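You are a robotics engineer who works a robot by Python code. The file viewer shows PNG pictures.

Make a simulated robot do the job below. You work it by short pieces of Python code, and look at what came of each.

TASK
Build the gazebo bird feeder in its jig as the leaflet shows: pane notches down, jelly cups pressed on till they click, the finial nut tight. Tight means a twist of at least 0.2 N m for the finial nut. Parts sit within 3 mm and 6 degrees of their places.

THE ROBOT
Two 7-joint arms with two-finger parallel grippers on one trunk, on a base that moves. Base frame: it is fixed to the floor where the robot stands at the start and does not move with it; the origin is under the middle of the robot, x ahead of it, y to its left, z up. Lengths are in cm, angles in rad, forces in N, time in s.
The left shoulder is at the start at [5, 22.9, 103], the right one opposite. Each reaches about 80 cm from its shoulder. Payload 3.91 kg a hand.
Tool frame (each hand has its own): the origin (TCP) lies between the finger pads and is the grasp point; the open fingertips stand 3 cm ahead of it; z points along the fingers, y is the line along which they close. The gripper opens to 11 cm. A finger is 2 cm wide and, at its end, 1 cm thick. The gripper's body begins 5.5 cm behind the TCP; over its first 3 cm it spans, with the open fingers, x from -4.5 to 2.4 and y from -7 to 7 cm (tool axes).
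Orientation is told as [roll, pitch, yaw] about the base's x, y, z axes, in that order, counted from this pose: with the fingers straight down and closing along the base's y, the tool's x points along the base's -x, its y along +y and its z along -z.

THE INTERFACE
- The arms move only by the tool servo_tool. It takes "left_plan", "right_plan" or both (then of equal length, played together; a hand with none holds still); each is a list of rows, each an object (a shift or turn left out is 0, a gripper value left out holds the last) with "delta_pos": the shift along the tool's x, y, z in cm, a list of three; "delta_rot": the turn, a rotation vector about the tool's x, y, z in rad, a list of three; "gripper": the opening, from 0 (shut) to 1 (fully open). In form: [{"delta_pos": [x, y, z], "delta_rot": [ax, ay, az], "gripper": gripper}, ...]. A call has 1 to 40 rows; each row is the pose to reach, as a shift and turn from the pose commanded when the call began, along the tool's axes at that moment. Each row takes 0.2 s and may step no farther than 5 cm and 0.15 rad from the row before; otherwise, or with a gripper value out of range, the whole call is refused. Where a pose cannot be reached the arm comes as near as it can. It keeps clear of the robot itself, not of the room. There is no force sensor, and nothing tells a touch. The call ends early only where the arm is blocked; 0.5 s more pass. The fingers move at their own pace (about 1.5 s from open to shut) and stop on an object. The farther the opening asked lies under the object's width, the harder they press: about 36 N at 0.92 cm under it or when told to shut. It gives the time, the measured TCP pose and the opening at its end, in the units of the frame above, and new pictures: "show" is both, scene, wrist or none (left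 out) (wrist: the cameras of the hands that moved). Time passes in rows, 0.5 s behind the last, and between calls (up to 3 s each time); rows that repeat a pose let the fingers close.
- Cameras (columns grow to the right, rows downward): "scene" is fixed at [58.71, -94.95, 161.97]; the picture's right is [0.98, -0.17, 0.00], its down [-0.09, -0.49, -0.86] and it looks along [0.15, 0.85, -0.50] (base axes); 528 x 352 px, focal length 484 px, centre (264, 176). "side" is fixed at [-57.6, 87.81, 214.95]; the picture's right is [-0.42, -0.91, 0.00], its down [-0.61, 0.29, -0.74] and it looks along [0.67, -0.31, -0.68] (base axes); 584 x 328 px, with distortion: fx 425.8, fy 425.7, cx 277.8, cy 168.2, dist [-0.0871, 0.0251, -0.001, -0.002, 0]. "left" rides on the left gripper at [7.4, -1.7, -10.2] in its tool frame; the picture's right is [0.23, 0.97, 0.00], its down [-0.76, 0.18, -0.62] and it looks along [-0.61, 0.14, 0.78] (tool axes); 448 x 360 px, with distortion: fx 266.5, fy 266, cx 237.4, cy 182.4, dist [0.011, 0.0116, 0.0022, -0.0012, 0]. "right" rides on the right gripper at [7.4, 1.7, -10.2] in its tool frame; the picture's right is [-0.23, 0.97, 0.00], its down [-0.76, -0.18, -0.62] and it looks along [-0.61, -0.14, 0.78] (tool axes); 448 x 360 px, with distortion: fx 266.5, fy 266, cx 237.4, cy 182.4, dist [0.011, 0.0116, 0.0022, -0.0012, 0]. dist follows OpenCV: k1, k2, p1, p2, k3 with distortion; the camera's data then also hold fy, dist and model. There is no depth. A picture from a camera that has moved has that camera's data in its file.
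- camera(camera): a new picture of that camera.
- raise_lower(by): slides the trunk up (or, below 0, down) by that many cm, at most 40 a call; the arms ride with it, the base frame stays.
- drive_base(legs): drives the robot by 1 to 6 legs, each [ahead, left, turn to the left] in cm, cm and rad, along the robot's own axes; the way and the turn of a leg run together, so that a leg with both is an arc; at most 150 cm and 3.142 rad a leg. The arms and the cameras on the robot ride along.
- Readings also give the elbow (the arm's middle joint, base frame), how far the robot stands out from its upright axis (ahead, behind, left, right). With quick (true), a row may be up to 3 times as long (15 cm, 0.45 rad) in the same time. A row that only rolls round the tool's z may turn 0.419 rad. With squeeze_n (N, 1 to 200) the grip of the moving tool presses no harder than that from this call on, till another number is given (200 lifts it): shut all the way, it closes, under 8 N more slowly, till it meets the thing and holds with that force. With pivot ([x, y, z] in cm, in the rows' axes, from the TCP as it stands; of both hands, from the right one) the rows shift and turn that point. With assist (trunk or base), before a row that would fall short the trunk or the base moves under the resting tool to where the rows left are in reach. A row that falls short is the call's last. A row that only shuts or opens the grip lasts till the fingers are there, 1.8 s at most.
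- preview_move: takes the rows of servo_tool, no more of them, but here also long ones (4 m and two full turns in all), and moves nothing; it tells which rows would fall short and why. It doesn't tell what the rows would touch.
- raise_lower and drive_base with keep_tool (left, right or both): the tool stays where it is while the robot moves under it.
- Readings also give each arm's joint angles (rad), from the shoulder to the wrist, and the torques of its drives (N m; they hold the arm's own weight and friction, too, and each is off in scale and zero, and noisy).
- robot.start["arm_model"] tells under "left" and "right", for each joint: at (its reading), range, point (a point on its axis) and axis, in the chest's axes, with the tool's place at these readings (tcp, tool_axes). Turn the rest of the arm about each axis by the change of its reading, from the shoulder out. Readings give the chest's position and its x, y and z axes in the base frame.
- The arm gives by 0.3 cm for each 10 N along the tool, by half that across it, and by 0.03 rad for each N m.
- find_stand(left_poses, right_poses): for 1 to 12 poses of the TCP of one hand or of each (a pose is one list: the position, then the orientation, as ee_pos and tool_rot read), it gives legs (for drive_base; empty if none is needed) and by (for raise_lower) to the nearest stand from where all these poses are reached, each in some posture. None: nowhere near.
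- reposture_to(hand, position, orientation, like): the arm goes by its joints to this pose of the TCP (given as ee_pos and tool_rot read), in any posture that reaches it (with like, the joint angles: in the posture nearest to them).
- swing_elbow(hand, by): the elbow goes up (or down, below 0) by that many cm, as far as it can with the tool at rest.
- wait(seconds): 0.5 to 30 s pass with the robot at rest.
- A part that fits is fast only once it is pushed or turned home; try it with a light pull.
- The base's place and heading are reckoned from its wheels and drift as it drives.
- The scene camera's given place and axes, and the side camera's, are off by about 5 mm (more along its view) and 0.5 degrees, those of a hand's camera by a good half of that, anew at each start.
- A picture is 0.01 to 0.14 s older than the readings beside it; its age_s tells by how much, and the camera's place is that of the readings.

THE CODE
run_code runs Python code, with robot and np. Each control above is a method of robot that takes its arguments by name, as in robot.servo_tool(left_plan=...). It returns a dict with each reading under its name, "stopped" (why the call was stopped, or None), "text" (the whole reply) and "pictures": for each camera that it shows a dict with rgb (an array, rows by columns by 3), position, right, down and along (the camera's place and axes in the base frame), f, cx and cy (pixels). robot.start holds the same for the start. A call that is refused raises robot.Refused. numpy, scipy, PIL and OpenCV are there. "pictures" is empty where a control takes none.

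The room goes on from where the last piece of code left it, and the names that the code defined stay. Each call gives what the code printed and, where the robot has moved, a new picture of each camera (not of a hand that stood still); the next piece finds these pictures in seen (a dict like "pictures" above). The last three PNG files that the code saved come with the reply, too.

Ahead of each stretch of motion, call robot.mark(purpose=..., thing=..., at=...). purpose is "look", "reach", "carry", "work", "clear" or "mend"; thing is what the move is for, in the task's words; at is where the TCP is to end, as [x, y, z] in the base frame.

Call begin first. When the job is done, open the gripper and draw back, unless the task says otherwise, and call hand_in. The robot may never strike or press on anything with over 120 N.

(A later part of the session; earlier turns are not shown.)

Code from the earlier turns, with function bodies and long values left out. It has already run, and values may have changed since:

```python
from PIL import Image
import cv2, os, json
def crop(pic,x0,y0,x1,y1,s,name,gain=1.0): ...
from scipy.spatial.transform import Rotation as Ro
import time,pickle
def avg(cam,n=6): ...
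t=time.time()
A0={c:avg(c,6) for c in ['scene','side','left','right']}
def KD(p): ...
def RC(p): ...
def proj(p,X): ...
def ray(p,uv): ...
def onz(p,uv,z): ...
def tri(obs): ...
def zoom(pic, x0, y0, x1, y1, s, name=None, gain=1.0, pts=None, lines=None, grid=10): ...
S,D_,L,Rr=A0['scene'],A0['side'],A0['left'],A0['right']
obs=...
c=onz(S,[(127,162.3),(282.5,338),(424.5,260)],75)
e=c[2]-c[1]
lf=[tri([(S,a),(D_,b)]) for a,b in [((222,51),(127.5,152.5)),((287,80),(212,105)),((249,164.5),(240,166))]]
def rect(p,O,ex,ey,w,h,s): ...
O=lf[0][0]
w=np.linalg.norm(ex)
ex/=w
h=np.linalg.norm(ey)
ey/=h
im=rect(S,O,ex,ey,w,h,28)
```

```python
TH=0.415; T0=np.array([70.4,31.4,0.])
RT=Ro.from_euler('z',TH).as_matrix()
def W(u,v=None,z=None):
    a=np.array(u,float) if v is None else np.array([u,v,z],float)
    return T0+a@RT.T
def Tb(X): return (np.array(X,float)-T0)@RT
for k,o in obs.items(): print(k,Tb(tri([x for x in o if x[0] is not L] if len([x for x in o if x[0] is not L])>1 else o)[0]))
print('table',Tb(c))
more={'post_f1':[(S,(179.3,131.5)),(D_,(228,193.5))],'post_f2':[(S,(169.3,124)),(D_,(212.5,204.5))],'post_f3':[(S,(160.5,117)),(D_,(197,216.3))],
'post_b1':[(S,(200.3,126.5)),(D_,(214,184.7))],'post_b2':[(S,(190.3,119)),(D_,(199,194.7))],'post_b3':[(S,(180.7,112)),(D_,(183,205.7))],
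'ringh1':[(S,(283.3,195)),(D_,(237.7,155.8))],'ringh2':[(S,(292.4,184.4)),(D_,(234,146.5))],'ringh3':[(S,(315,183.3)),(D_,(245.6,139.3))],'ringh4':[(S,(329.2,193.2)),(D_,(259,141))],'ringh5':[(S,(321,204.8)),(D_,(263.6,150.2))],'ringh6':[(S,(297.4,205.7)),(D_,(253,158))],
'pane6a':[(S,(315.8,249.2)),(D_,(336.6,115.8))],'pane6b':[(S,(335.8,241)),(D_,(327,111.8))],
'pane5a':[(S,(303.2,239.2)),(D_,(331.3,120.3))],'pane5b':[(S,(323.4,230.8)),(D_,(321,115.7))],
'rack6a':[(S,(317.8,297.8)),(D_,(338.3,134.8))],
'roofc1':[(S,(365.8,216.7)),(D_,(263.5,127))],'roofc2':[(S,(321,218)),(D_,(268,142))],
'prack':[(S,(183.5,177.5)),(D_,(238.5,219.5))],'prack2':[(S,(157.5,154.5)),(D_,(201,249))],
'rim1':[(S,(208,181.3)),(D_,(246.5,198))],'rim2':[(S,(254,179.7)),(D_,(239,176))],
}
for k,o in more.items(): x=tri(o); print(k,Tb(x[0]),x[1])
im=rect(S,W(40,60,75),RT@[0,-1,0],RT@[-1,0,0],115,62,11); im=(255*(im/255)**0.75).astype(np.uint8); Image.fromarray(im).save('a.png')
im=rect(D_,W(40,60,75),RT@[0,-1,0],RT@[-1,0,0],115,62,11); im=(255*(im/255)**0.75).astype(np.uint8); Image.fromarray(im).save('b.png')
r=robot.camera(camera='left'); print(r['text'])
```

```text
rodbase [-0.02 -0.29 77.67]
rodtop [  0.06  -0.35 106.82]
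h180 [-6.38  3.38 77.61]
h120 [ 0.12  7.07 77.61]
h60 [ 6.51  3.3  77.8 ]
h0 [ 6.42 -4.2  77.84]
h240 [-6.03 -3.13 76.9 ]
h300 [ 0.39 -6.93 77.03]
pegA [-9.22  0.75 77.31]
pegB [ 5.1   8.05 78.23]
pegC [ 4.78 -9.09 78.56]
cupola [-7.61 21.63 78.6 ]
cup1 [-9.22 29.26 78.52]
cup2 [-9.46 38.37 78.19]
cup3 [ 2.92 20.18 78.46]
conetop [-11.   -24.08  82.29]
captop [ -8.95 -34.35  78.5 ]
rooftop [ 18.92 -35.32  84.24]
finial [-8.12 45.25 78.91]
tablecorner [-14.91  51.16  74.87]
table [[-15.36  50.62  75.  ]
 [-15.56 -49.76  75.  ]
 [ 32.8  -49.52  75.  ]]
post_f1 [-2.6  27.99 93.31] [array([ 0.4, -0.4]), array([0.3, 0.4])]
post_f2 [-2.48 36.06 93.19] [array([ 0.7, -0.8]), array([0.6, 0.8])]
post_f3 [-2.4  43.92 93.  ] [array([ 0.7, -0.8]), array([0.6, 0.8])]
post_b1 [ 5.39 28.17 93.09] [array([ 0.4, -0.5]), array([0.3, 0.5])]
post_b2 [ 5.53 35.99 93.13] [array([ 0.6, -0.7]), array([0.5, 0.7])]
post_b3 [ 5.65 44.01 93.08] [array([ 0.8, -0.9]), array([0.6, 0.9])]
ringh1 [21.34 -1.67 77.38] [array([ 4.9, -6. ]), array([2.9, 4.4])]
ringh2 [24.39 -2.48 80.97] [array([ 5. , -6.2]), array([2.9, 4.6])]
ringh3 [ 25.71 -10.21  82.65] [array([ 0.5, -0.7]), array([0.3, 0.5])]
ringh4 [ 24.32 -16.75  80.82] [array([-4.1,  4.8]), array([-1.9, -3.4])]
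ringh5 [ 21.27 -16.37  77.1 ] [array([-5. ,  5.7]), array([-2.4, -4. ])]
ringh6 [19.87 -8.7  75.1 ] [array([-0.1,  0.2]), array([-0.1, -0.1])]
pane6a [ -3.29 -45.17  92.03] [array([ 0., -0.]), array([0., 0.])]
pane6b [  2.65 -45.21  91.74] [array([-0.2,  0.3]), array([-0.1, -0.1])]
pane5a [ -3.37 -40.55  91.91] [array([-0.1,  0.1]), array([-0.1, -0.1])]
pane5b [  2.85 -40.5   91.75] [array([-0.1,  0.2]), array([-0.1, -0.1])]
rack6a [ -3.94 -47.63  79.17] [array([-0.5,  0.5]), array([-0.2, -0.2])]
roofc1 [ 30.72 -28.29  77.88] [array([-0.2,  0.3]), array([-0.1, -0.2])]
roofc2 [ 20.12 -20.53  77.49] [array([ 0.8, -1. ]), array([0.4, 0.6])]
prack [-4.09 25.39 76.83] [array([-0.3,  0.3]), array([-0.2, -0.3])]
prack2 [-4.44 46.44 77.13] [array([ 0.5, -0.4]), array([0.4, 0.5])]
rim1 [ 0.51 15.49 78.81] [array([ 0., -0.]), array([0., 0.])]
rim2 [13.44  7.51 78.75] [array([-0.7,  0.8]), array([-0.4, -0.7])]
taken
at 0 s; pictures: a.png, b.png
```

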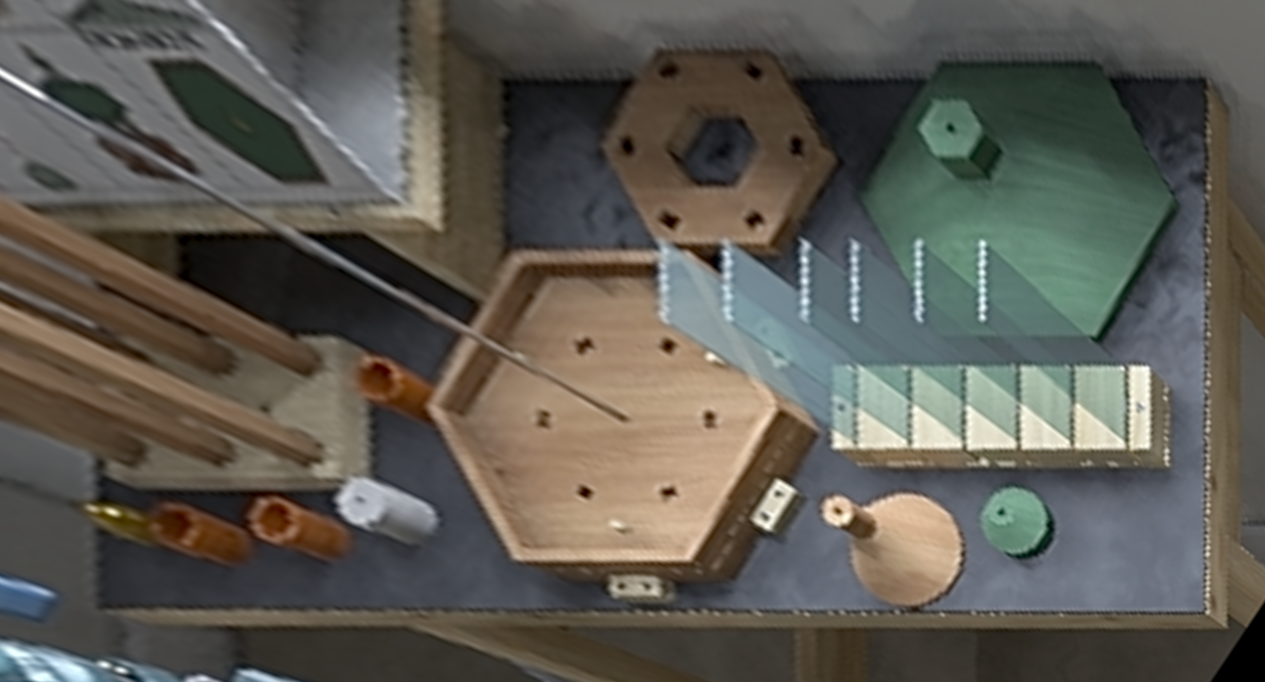

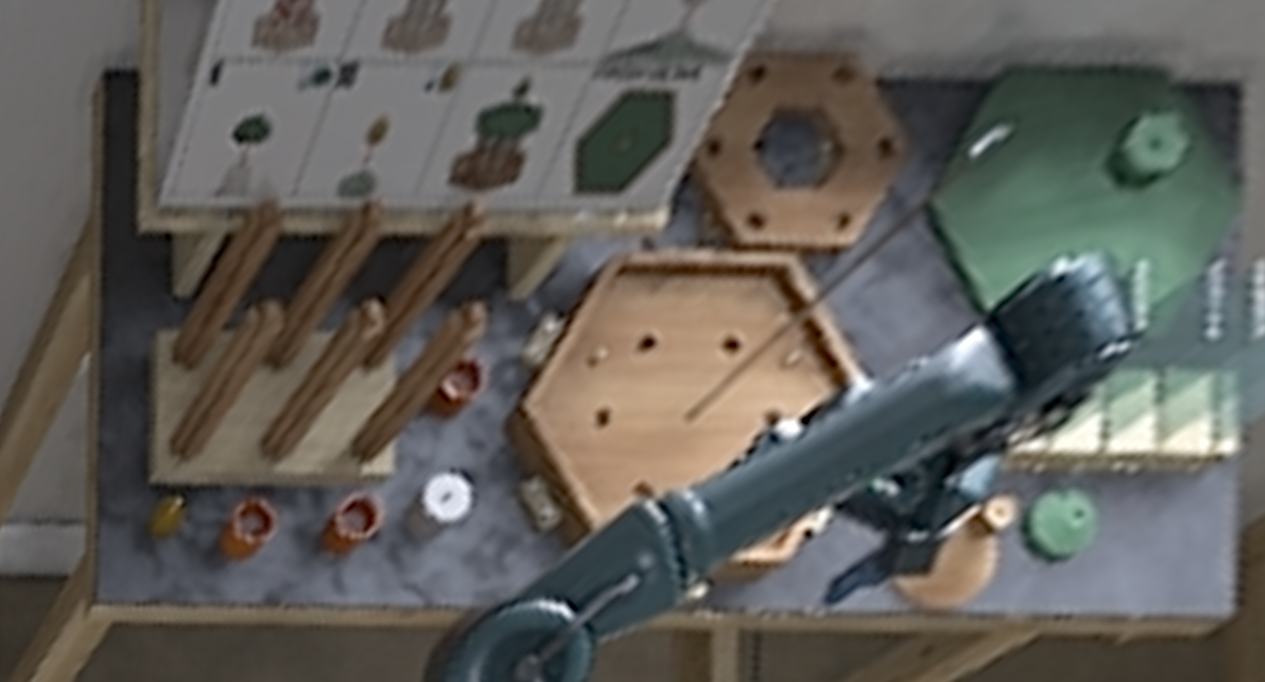

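```python
AM=robot.start['arm_model']
R0=np.diag([-1.,1,-1])
def rot_of(rpy): return Ro.from_euler('xyz',rpy).as_matrix()@R0
def rpy_of(R): return Ro.from_matrix(R@R0.T).as_euler('xyz')
def rodr(a,t):
    K=np.array([[0,-a[2],a[1]],[a[2],0,-a[0]],[-a[1],a[0],0]]); return np.eye(3)+np.sin(t)*K+(1-np.cos(t))*K@K
ARM={}
for h in AM:
    m=AM[h]; ax=np.array(m['axis']); ax/=np.linalg.norm(ax,axis=1,keepdims=True)
    ARM[h]=dict(q0=np.array(m['at']),rng=np.array(m['range']),pt=np.array(m['point']),ax=ax,tcp=np.array(m['tcp']),R=np.array(m['tool_axes']).T)
def fk(h,q):
    m=ARM[h]; R=np.eye(3); t=np.zeros(3); P=[];A=[]
    for i in range(7):
        p=R@m['pt'][i]+t; a=R@m['ax'][i]; P.append(p);A.append(a)
        Q=rodr(a,q[i]-m['q0'][i]); R=Q@R; t=Q@(t-p)+p
    return R@m['tcp']+t,R@m['R'],np.array(P),np.array(A)
def ik(h,p,R,q,it=60,null=0.0):
    m=ARM[h]; q=q.copy(); mid=m['rng'].mean(1); half=(m['rng'][:,1]-m['rng'][:,0])/2
    for k in range(it):
        x,Rc,P,A=fk(h,q)
        e=np.r_[(p-x)/30,Ro.from_matrix(R@Rc.T).as_rotvec()]
        if np.abs(e).max()<3e-4: break
        J=np.r_[np.cross(A,x-P).T/30,A.T]
        w=np.clip(1-(np.abs(q-mid)/half)**8,0.02,1)
        g=J.T@e; w=np.where(g*(q-mid)<0,1,w)
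        Jw=J*w; dq=w*(J.T@np.linalg.solve(Jw@J.T+1e-3*np.eye(6),e))
        q=np.clip(q+dq*min(1,0.3/np.abs(dq).max()),m['rng'][:,0],m['rng'][:,1])
    return q,np.linalg.norm(e[:3])*30,np.linalg.norm(e[3:])
def HR(cam_deg,tilt=0,side=0):
    """tool axes in the table frame: camera (tool +x) on azimuth cam_deg; tilt>0 leans the wrist toward that azimuth (camera below), tilt<0 away (camera on top)"""
    return Ro.from_euler('z',cam_deg-180,degrees=True).as_matrix()@Ro.from_euler('x',side,degrees=True).as_matrix()@Ro.from_euler('y',-tilt,degrees=True).as_matrix()@R0
print(HR(180,30))
rs=np.random.RandomState(0)
def best(h,p,R,n=8):
    m=ARM[h]; out=[]
    for k in range(n):
        q=m['q0']+ (rs.randn(7)*0.4 if k else 0); q[6]=rs.uniform(-2.5,2.5); q=np.clip(q,*m['rng'].T)
        q,ep,er=ik(h,p,R,q)
        if ep<0.1 and er<0.01: out.append((np.minimum(q-m['rng'][:,0],m['rng'][:,1]-q).min(),q))
    return max(out,key=lambda a:a[0]) if out else (-1,None)
poses={'cup2':('left',(-9.4,38.3,79),HR(180)),'fin':('left',(-8,45,79),HR(180)),'pegC':('left',(4.8,-8.3,81),HR(300)),'pegB':('left',(4.8,8.3,81),HR(60)),'pegA':('left',(-9.6,0,81),HR(200)),
'post330':('left',(6.3,-3.7,92),HR(330)),'post270':('left',(0,-7.3,92),HR(270)),'postb3':('left',(5.5,44,92),HR(180)),'postup':('left',(5.5,44,110),HR(180)),'nut':('left',(0,0,112),HR(180)),
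'ring':('right',(17,-9,79),HR(180,10)),'roof':('right',(19,-35,85),HR(180,10)),'roofup':('right',(0,0,118),HR(180,10)),'cone':('right',(-11,-24,81),HR(60,-60)),'coneup':('right',(0,0,115),HR(60,-60)),'pane':('right',(0,-45,92),HR(0,-30))}
for u0,zs in [(-45,115),(-42,115),(-42,122),(-39,118)]:
    print(u0,zs,{k:round(float(best(h,np.array(p)-[u0,0,zs],R,5)[0]),2) for k,(h,p,R) in poses.items()})
```

```text
[[-0.87  0.    0.5 ]
 [ 0.    1.    0.  ]
 [-0.5   0.   -0.87]]
-45 115 {'cup2': 0.51, 'fin': 0.26, 'pegC': 0.26, 'pegB': 0.75, 'pegA': 0.59, 'post330': 0.44, 'post270': 0.41, 'postb3': 0.11, 'postup': 0.08, 'nut': 0.4, 'ring': 0.53, 'roof': 0.05, 'roofup': 0.39, 'cone': 0.48, 'coneup': 0.43, 'pane': 0.59}
-42 115 {'cup2': 0.5, 'fin': 0.28, 'pegC': 0.32, 'pegB': 0.74, 'pegA': 0.43, 'post330': 0.48, 'post270': 0.44, 'postb3': 0.16, 'postup': 0.11, 'nut': 0.41, 'ring': 0.64, 'roof': 0.17, 'roofup': 0.16, 'cone': 0.42, 'coneup': 0.32, 'pane': 0.49}
-42 122 {'cup2': 0.59, 'fin': 0.29, 'pegC': 0.26, 'pegB': 0.74, 'pegA': 0.64, 'post330': 0.47, 'post270': 0.42, 'postb3': 0.15, 'postup': 0.15, 'nut': 0.4, 'ring': 0.54, 'roof': 0.11, 'roofup': 0.64, 'cone': 0.64, 'coneup': 0.27, 'pane': 0.57}
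-39 118 {'cup2': 0.47, 'fin': 0.3, 'pegC': 0.35, 'pegB': 0.73, 'pegA': 0.58, 'post330': 0.52, 'post270': 0.45, 'postb3': 0.2, 'postup': 0.18, 'nut': 0.59, 'ring': 0.69, 'roof': 0.27, 'roofup': 0.09, 'cone': 0.28, 'coneup': 0.19, 'pane': 0.43}
at 0 s; pictures: none, as the robot has not moved
```

```python
LOG=[]
def rd(r):
    global last
    last=r; LOG.append({k:v for k,v in r.items() if k not in('pictures',)})
    if r.get('stopped'): print('STOPPED',r['stopped'])
    return r
tgt=W(-42,0,0)
robot.mark(purpose='reach',thing='jelly cups on the work table',at=list(map(float,W(-1.4,33,120))))
r=rd(robot.raise_lower(by=16)); print(r['text'])
Z1={c:avg(c,1) for c in ['scene','side']}
zoom(Z1['scene'],0,0,528,352,2,'a.png',1.4,grid=50); zoom(Z1['side'],0,0,584,328,2,'b.png',1.4,grid=50)
```

```text
time: 2.5
left_ee_pos: [40.67, 32.95, 120.14]
left_tool_rot: [0.0, 0.0, 0.0]
left_finger_gap: 11.0
left_joint angles: [2.009, 1.098, -1.471, 1.754, -1.262, 2.007, -2.407]
left_joint torques: [9.65, -3.63, 5.34, -2.47, 0.04, 0.1, 0.0]
left_elbow: [19.38, 49.49, 126.04]
right_ee_pos: [40.84, -8.42, 119.3]
right_tool_rot: [-0.001, 0.0, -0.002]
right_finger_gap: 11.04
right_joint angles: [1.85, 0.466, -1.299, 1.705, -1.251, 1.918, -1.81]
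right_joint torques: [12.12, -1.18, 4.04, -1.41, 0.15, 0.11, -0.08]
right_elbow: [32.31, -35.08, 127.26]
trunk travel left (down, up): [-41.0, 9.3]
robot x, y, heading: [0.01, 0.4, 0.004]
stands out: [45.4, 29.5, 56.0, 41.6]
chest position: [-0.09, 0.07, 119.07]
chest axes: [[1.0, 0.0, -0.0002], [0.0, 1.0, -0.0001], [0.0002, 0.0001, 1.0]]
at 3 s; pictures: scene, right, left, side, a.png, b.png
```

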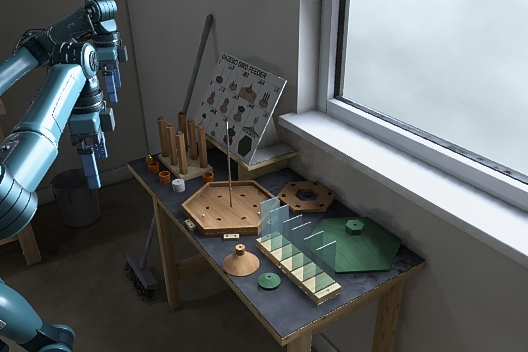

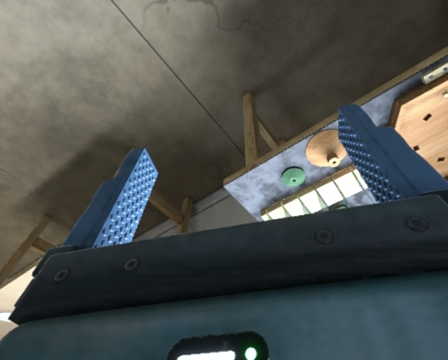

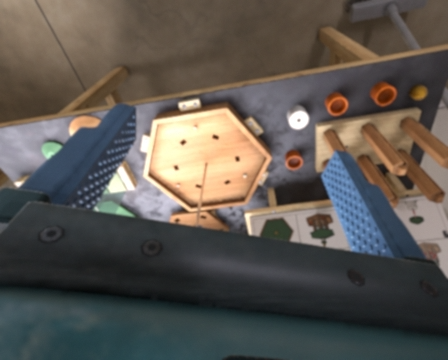

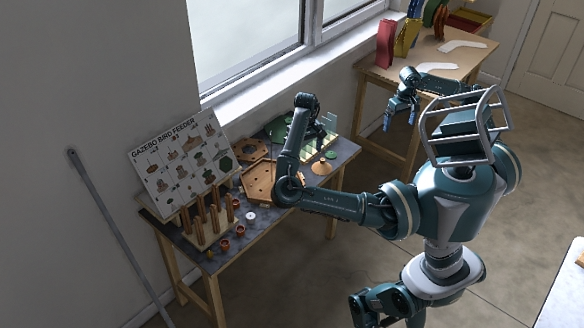

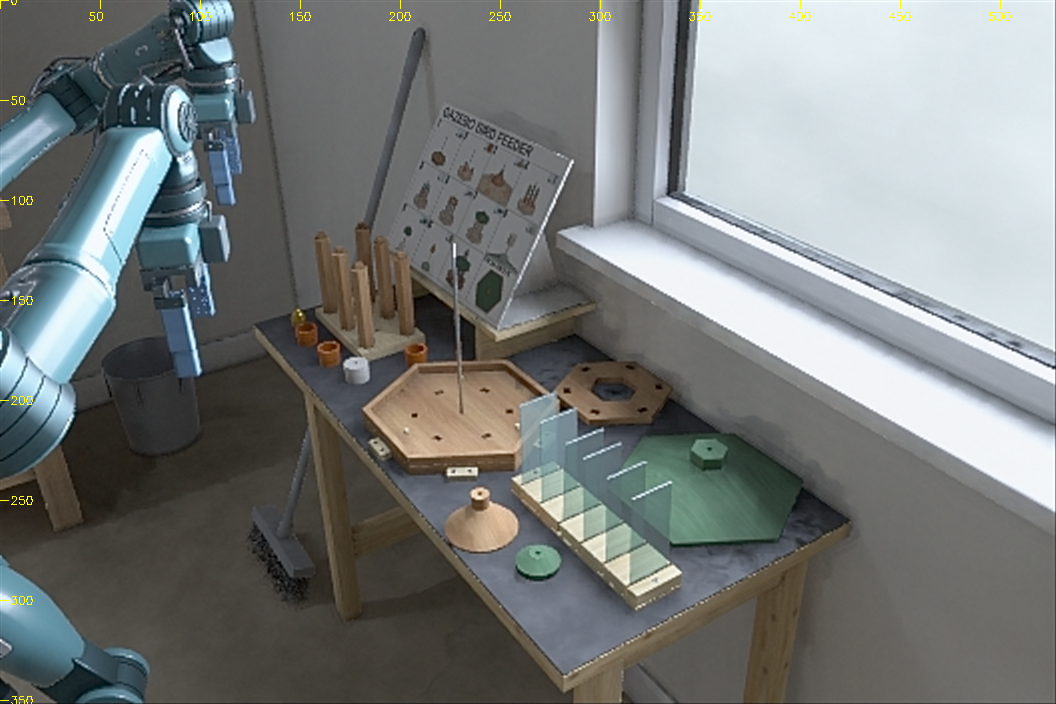

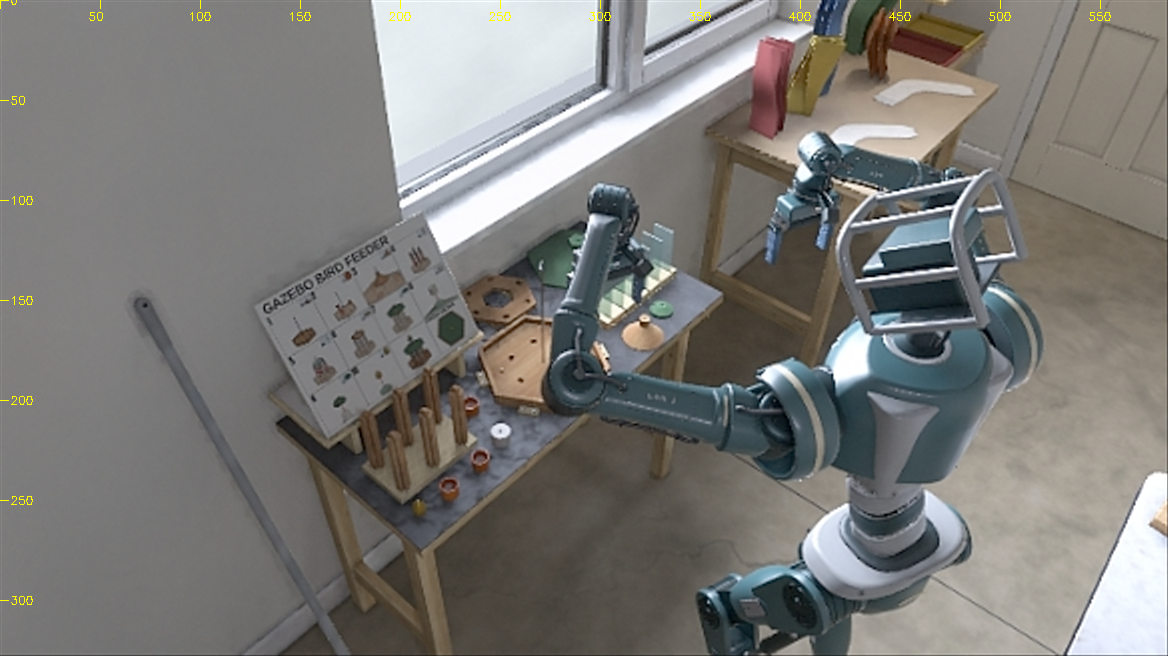

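```python
B1={c:avg(c,6) for c in ['left','right']}
def ony(p,uv,y):
    d=ray(p,uv); return p['position']+d*((y-p['position'][1])/d[:,1])[:,None]
print(ony(S,[(75,335),(45,322),(25,298),(0,280)],-14))
print(ony(D_,[(348,303),(362,290),(385,283),(402,268)],17))
zoom(B1['left'],130,70,448,260,4.4,'a.png',1.0,grid=20)
```

```text
[[ 30.65 -14.    77.85]
 [ 25.44 -14.    82.86]
 [ 23.12 -14.    90.22]
 [ 19.69 -14.    95.67]]
[[18.48 17.   40.69]
 [12.11 17.   61.19]
 [ 1.89 17.   81.06]
 [-2.93 17.   96.98]]
at 3 s; pictures: a.png
```

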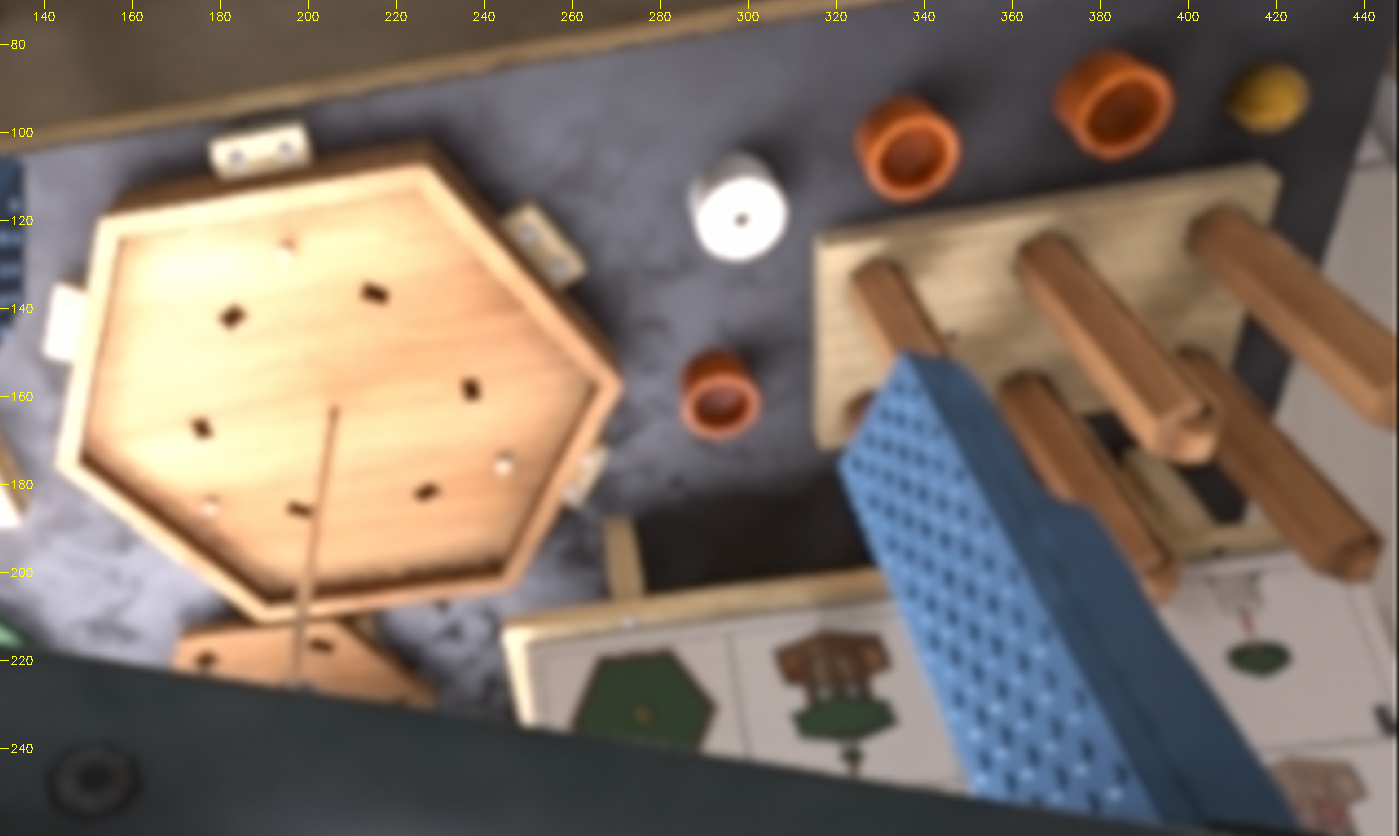

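```python
print(tri([(S,(62,338)),(D_,(356,298))]))
x,y,hd=last['robot x, y, heading']; th=TH-hd
d=Ro.from_euler('z',-hd).as_matrix()[:2,:2]@(tgt[:2]-[x,y])
V=np.array([[np.sin(th),-(1-np.cos(th))],[1-np.cos(th),np.sin(th)]])/th
leg=np.linalg.solve(V,d); print(leg,th)
r=rd(robot.drive_base(legs=[[float(leg[0]),float(leg[1]),float(th)]])); print(r['text'])
```

```text
(array([16.51, 15.12, 46.92]), [array([-0.6,  0.4]), array([-0.4, -0.3])])
[34.42  7.16] 0.411
time: 4.9
left_ee_pos: [56.43, 60.03, 120.3]
left_tool_rot: [-0.001, 0.0, 0.408]
left_finger_gap: 11.0
left_joint angles: [2.011, 1.096, -1.471, 1.752, -1.262, 2.009, -2.407]
left_joint torques: [9.72, -3.12, 4.91, -2.22, -0.09, 0.02, 0.03]
left_elbow: [30.53, 66.91, 125.87]
right_ee_pos: [73.0, 22.09, 119.44]
right_tool_rot: [0.001, 0.0, 0.407]
right_finger_gap: 11.04
right_joint angles: [1.85, 0.466, -1.299, 1.705, -1.251, 1.92, -1.81]
right_joint torques: [11.88, -0.33, 4.03, -1.01, -0.02, -0.06, 0.02]
right_elbow: [75.87, -5.61, 127.56]
trunk travel left (down, up): [-41.0, 9.3]
robot x, y, heading: [32.18, 13.93, 0.405]
stands out: [45.3, 29.5, 55.9, 41.6]
chest position: [32.1, 13.86, 119.02]
chest axes: [[0.9185, 0.3954, 0.0007], [-0.3954, 0.9185, 0.0004], [-0.0004, -0.0006, 1.0]]
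at 5 s; pictures: scene, right, left, side
```

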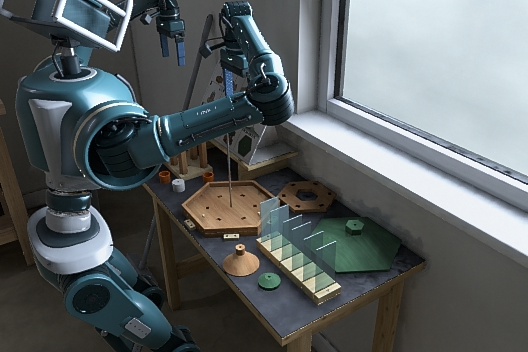

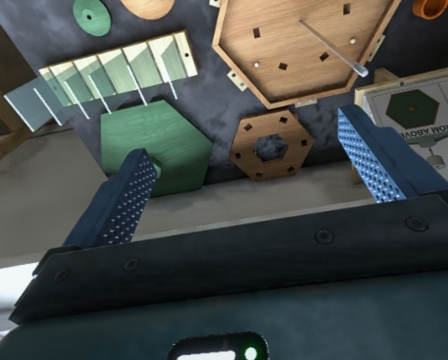

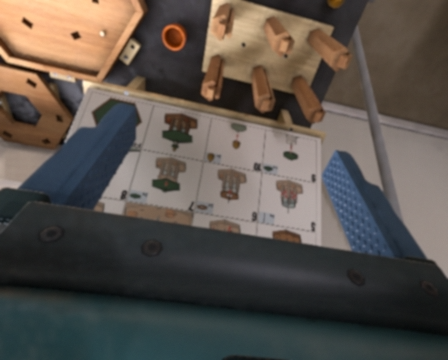

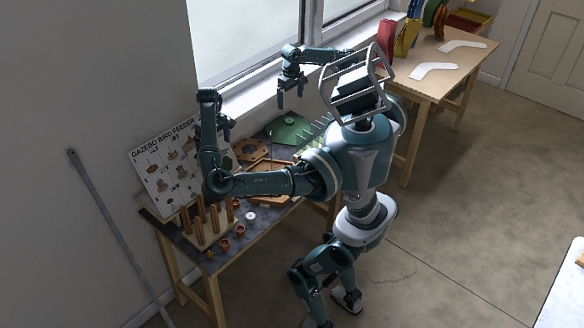

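```python
B2={c:avg(c,8) for c in ['left','right']}
zoom(B2['left'],150,0,370,135,6,'a.png',1.3,grid=20)
zoom(B2['right'],200,0,448,190,5.5,'b.png',1.2,grid=20)
im=rect(B2['left'],O,ex,ey,w,h,28) if False else None
Ol=lf[0][0]; exl=(lf[1][0]-Ol)/42.18; eyl=(lf[2][0]-lf[1][0])/30.03
im=rect(B2['left'],Ol,exl,eyl,43,31,28); Image.fromarray(np.clip(im*1.4,0,255).astype(np.uint8)).save('c.png')
for c_ in B2: print({a:b for a,b in B2[c_].items() if a not in('rgb','f32')})
```

```text
{'position': array([ 50.14,  55.66, 130.5 ]), 'right': array([-0.59,  0.8 ,  0.  ]), 'down': array([0.63, 0.46, 0.62]), 'along': array([ 0.5 ,  0.37, -0.78]), 'f': 266.5, 'cx': 237.4, 'cy': 182.4, 'fy': 266.0, 'dist': array([ 0.01,  0.01,  0.  , -0.  ,  0.  ]), 'model': 'radial', 'age_s': 0.083, 'sd': np.float32(2.7701714)}
{'position': array([ 65.47,  20.85, 129.49]), 'right': array([-0.18,  0.98,  0.  ]), 'down': array([0.77, 0.14, 0.62]), 'along': array([ 0.61,  0.11, -0.78]), 'f': 266.5, 'cx': 237.4, 'cy': 182.4, 'fy': 266.0, 'dist': array([ 0.01,  0.01,  0.  , -0.  ,  0.  ]), 'model': 'radial', 'age_s': 0.095, 'sd': np.float32(4.0275836)}
at 5 s; pictures: a.png, b.png, c.png
```

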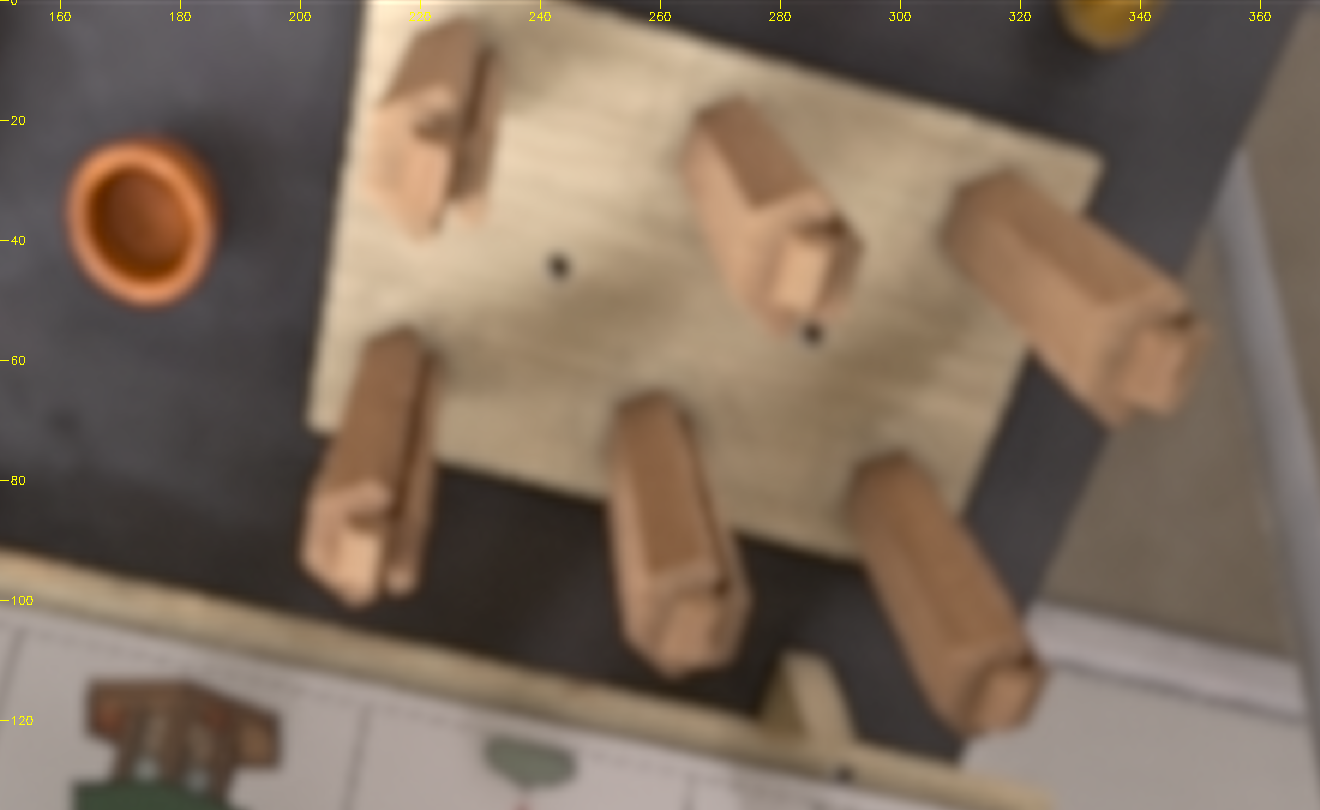

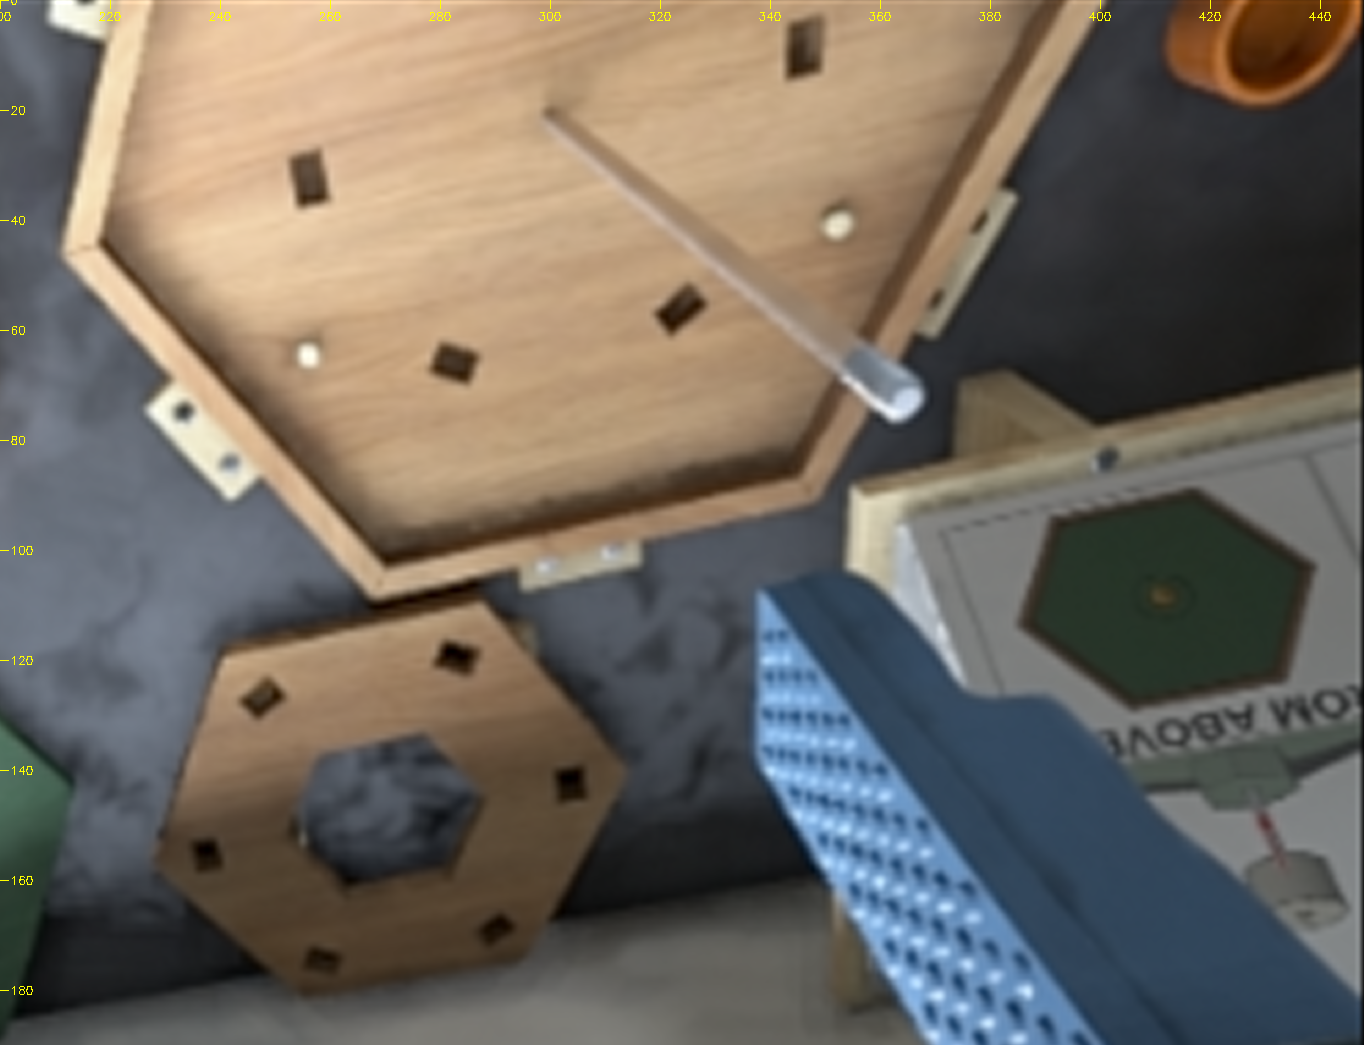

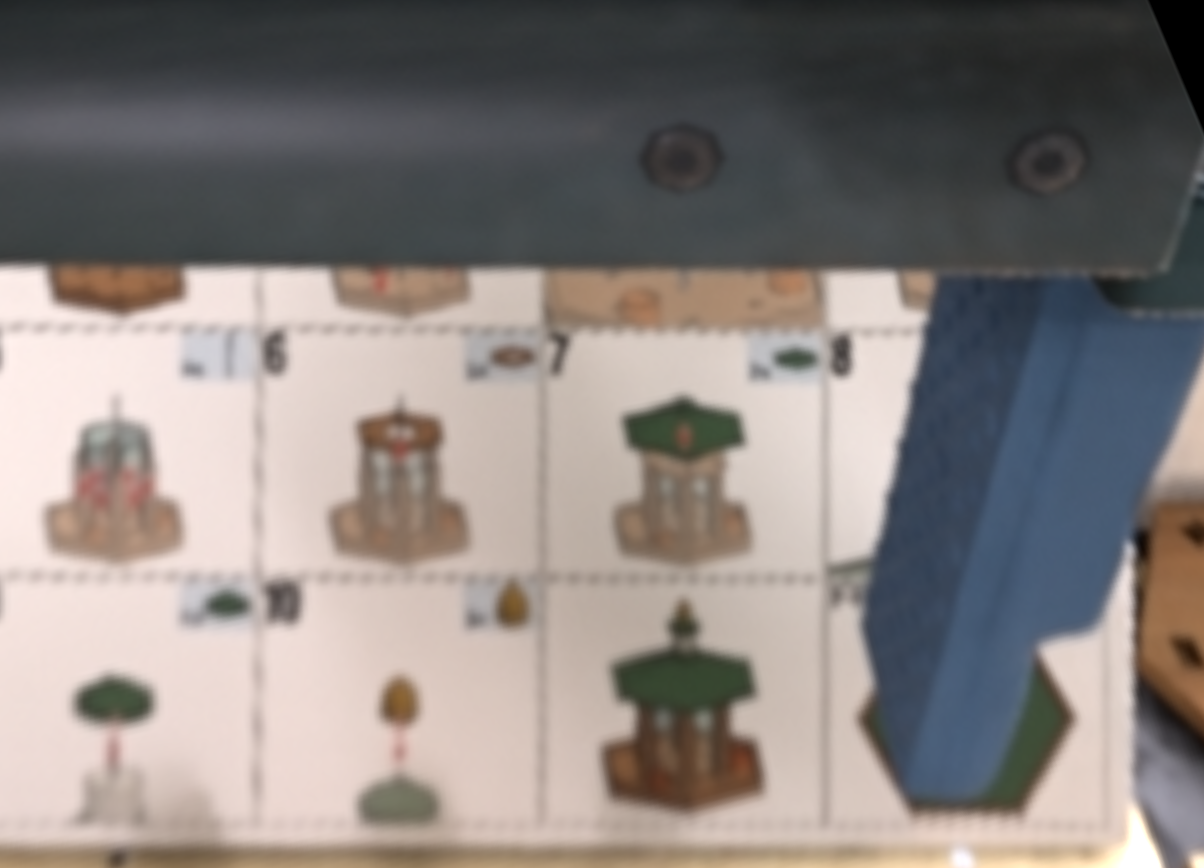

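```python
np.set_printoptions(precision=4,suppress=True,linewidth=170)
for c_ in ['left','right']:
    for X in (A0,B1,B2): print(c_,X[c_]['position'],X[c_]['right'],X[c_]['along'])
np.set_printoptions(precision=2,suppress=True,linewidth=170)
def top(p,u0,u1,v0,v1,z,s,name=None,gain=1.0,grid=1,contrast=False):
    im=rect(p,W(u1,v1,z),RT@[0,-1,0],RT@[-1,0,0],v1-v0,u1-u0,s)
    if contrast:
        lo,hi=np.percentile(im,[1,99.5]); im=np.clip((im-lo)/(hi-lo)*255,0,255)
    im=(255*(im/255)**(1/gain)).astype(np.uint8).copy()
    if grid:
        for v in np.arange(np.ceil(v0/grid)*grid,v1,grid):
            X=int((v1-v)*s); cv2.line(im,(X,0),(X,8),(255,255,0),1); cv2.putText(im,'%g'%v,(X-8,20),0,0.38,(255,255,0),1)
        for u in np.arange(np.ceil(u0/grid)*grid,u1,grid):
            Y=int((u1-u)*s); cv2.line(im,(0,Y),(8,Y),(255,255,0),1); cv2.putText(im,'%g'%u,(10,Y+4),0,0.38,(255,255,0),1)
    if name: Image.fromarray(im).save(name)
    return im
top(B2['left'],-6,9,25,47,92.3,55,'a.png',contrast=True)
top(B2['right'],-4,35,-20,18,77.5,28,'b.png',grid=2)
top(B2['right'],-8,8,-50,-16,91.8,35,'c.png',grid=2)
```

```text
left [ 33.15  31.24 114.5 ] [-0.229   0.9734 -0.0011] [ 0.6062  0.1418 -0.7825]
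left [ 33.22  31.16 130.51] [-0.2289  0.9735  0.0013] [ 0.6063  0.1436 -0.7821]
left [ 50.14  55.66 130.5 ] [-0.5937  0.8047  0.0008] [ 0.5017  0.3709 -0.7815]
right [ 33.33  -6.82 113.48] [ 0.2279  0.9737 -0.0013] [ 0.6062 -0.143  -0.7824]
right [ 33.54  -6.77 129.51] [ 0.2273  0.9738 -0.0013] [ 0.608  -0.1429 -0.7809]
right [ 65.47  20.85 129.49] [-0.1767  0.9843  0.0002] [ 0.6145  0.1104 -0.7811]
at 5 s; pictures: a.png, b.png, c.png
```

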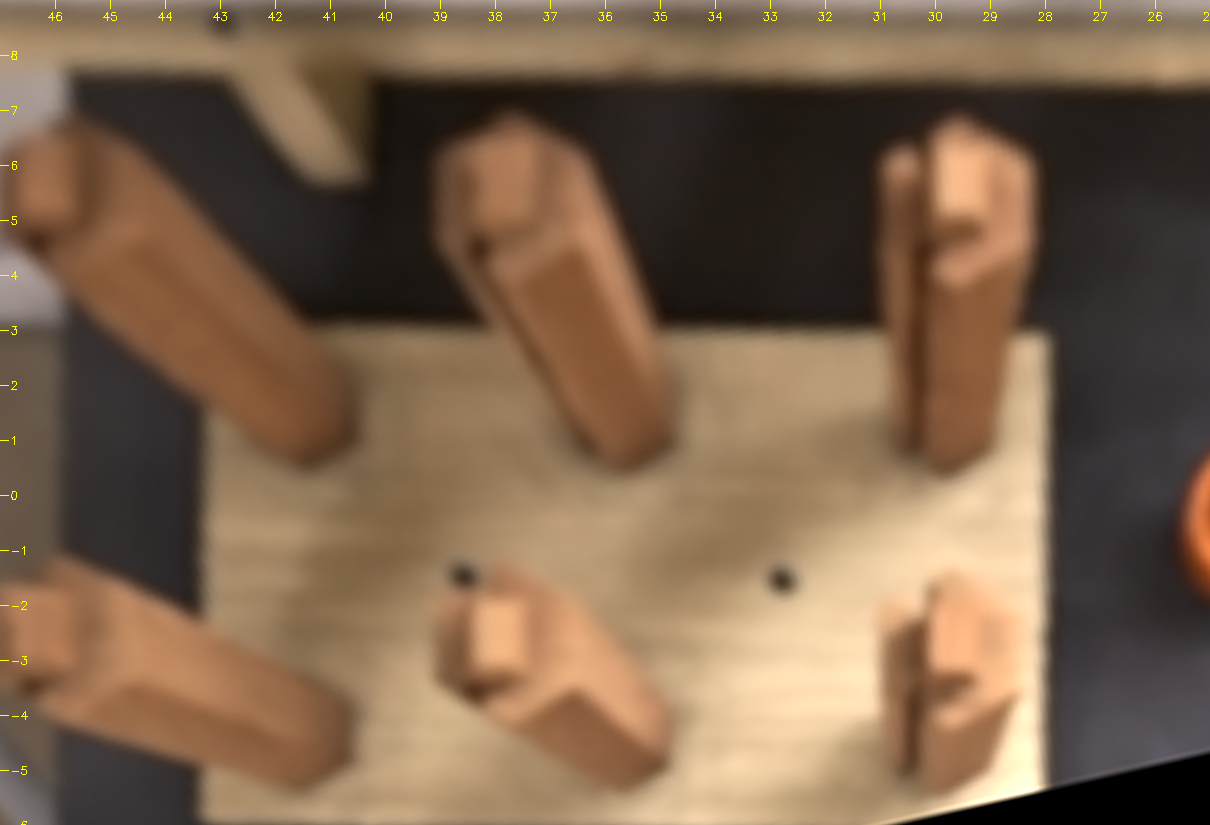

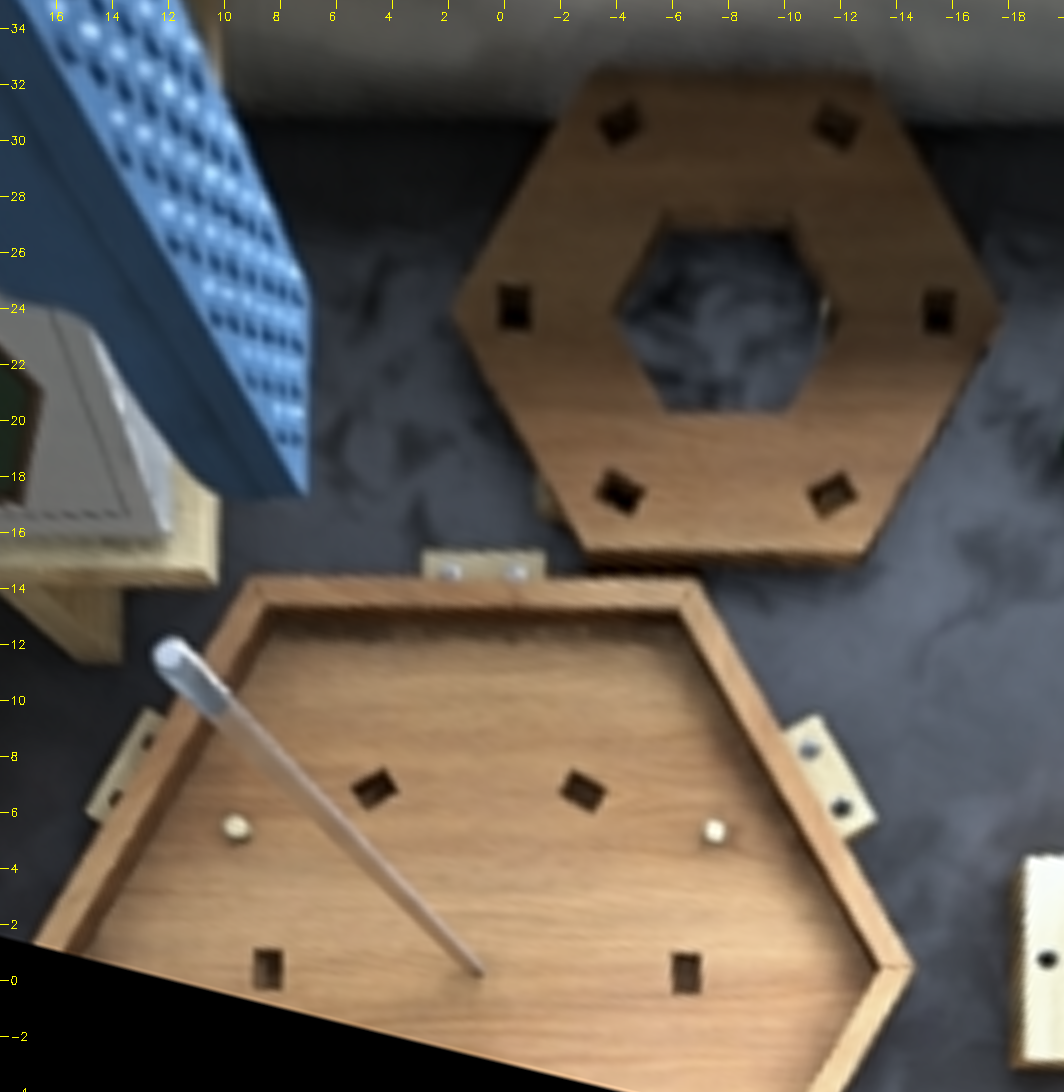

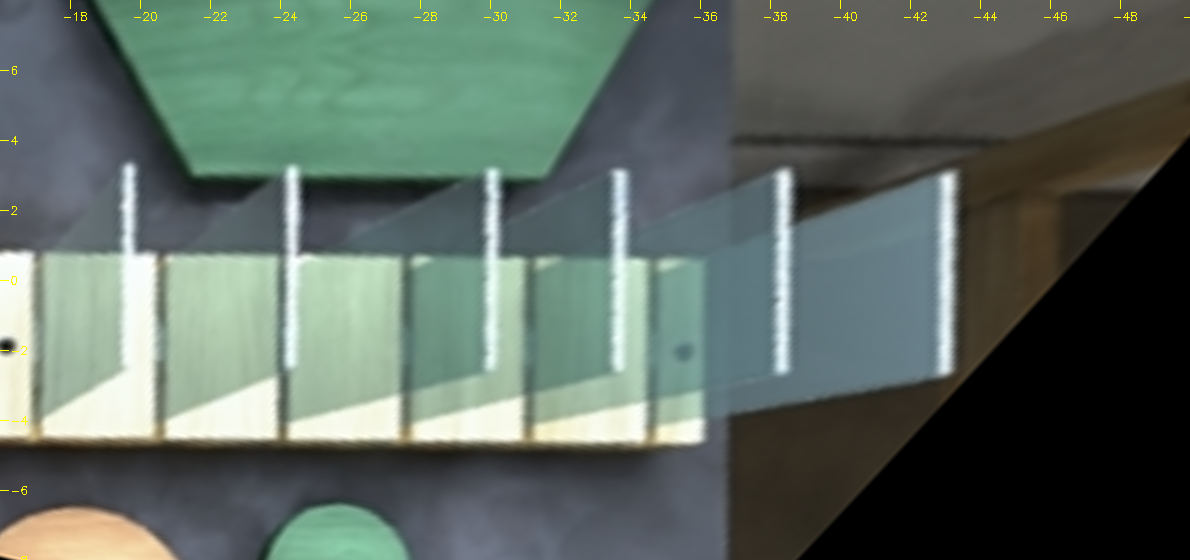

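```python
def box(x0,x1,y0,y1,z0,z1):
    c=[(x0,y0),(x1,y0),(x1,y1),(x0,y1),(x0,y0)]
    return [np.array([(a,b,z) for a,b in c]) for z in (z0,z1)]+[np.array([(a,b,z0),(a,b,z1)]) for a,b in c[:4]]
def toolw(r,h): return np.array(r[h+'_ee_pos']),rot_of(r[h+'_tool_rot'])
p,R=toolw(LOG[0],'right')
ls=[proj(Z1['scene'],p+b@R.T) for b in box(-4.5,2.4,-7,7,-8.5,-5.5)+box(-1,1,5.5,6.5,-3,3)+box(-1,1,-6.5,-5.5,-3,3)]
a=zoom(Z1['scene'],30,20,140,200,6,None,1.6,lines=ls,pts=proj(Z1['scene'],p+np.array([[7.4,1.7,-10.2],[0,0,-19],[0,0,-13.5]])@R.T))
b=zoom(Z1['scene'],30,20,140,200,6,None,1.6)
Image.fromarray(np.hstack([a,b])).save('a.png')
sc=avg('scene',1); sd=avg('side',1)
Image.fromarray(np.hstack([zoom(sc,140,0,260,130,6,None,1.8),zoom(sd,260,25,360,155,6,None,1.6)])).save('b.png')
out=[]
for h in ['left','right']:
    p,R=toolw(last,h); P_=B2[h]
    ls=[proj(P_,p+b@R.T) for b in box(-1,1,5.5,6.5,-3,3)+box(-1,1,-6.5,-5.5,-3,3)+[np.array([(2.4,-7,-5.5),(2.4,7,-5.5)])]]
    out.append(zoom(P_,0,80,448,290,3,None,1.6,lines=ls,grid=20))
Image.fromarray(np.vstack(out)).save('c.png')
```

```text
at 5 s; pictures: a.png, b.png, c.png
```

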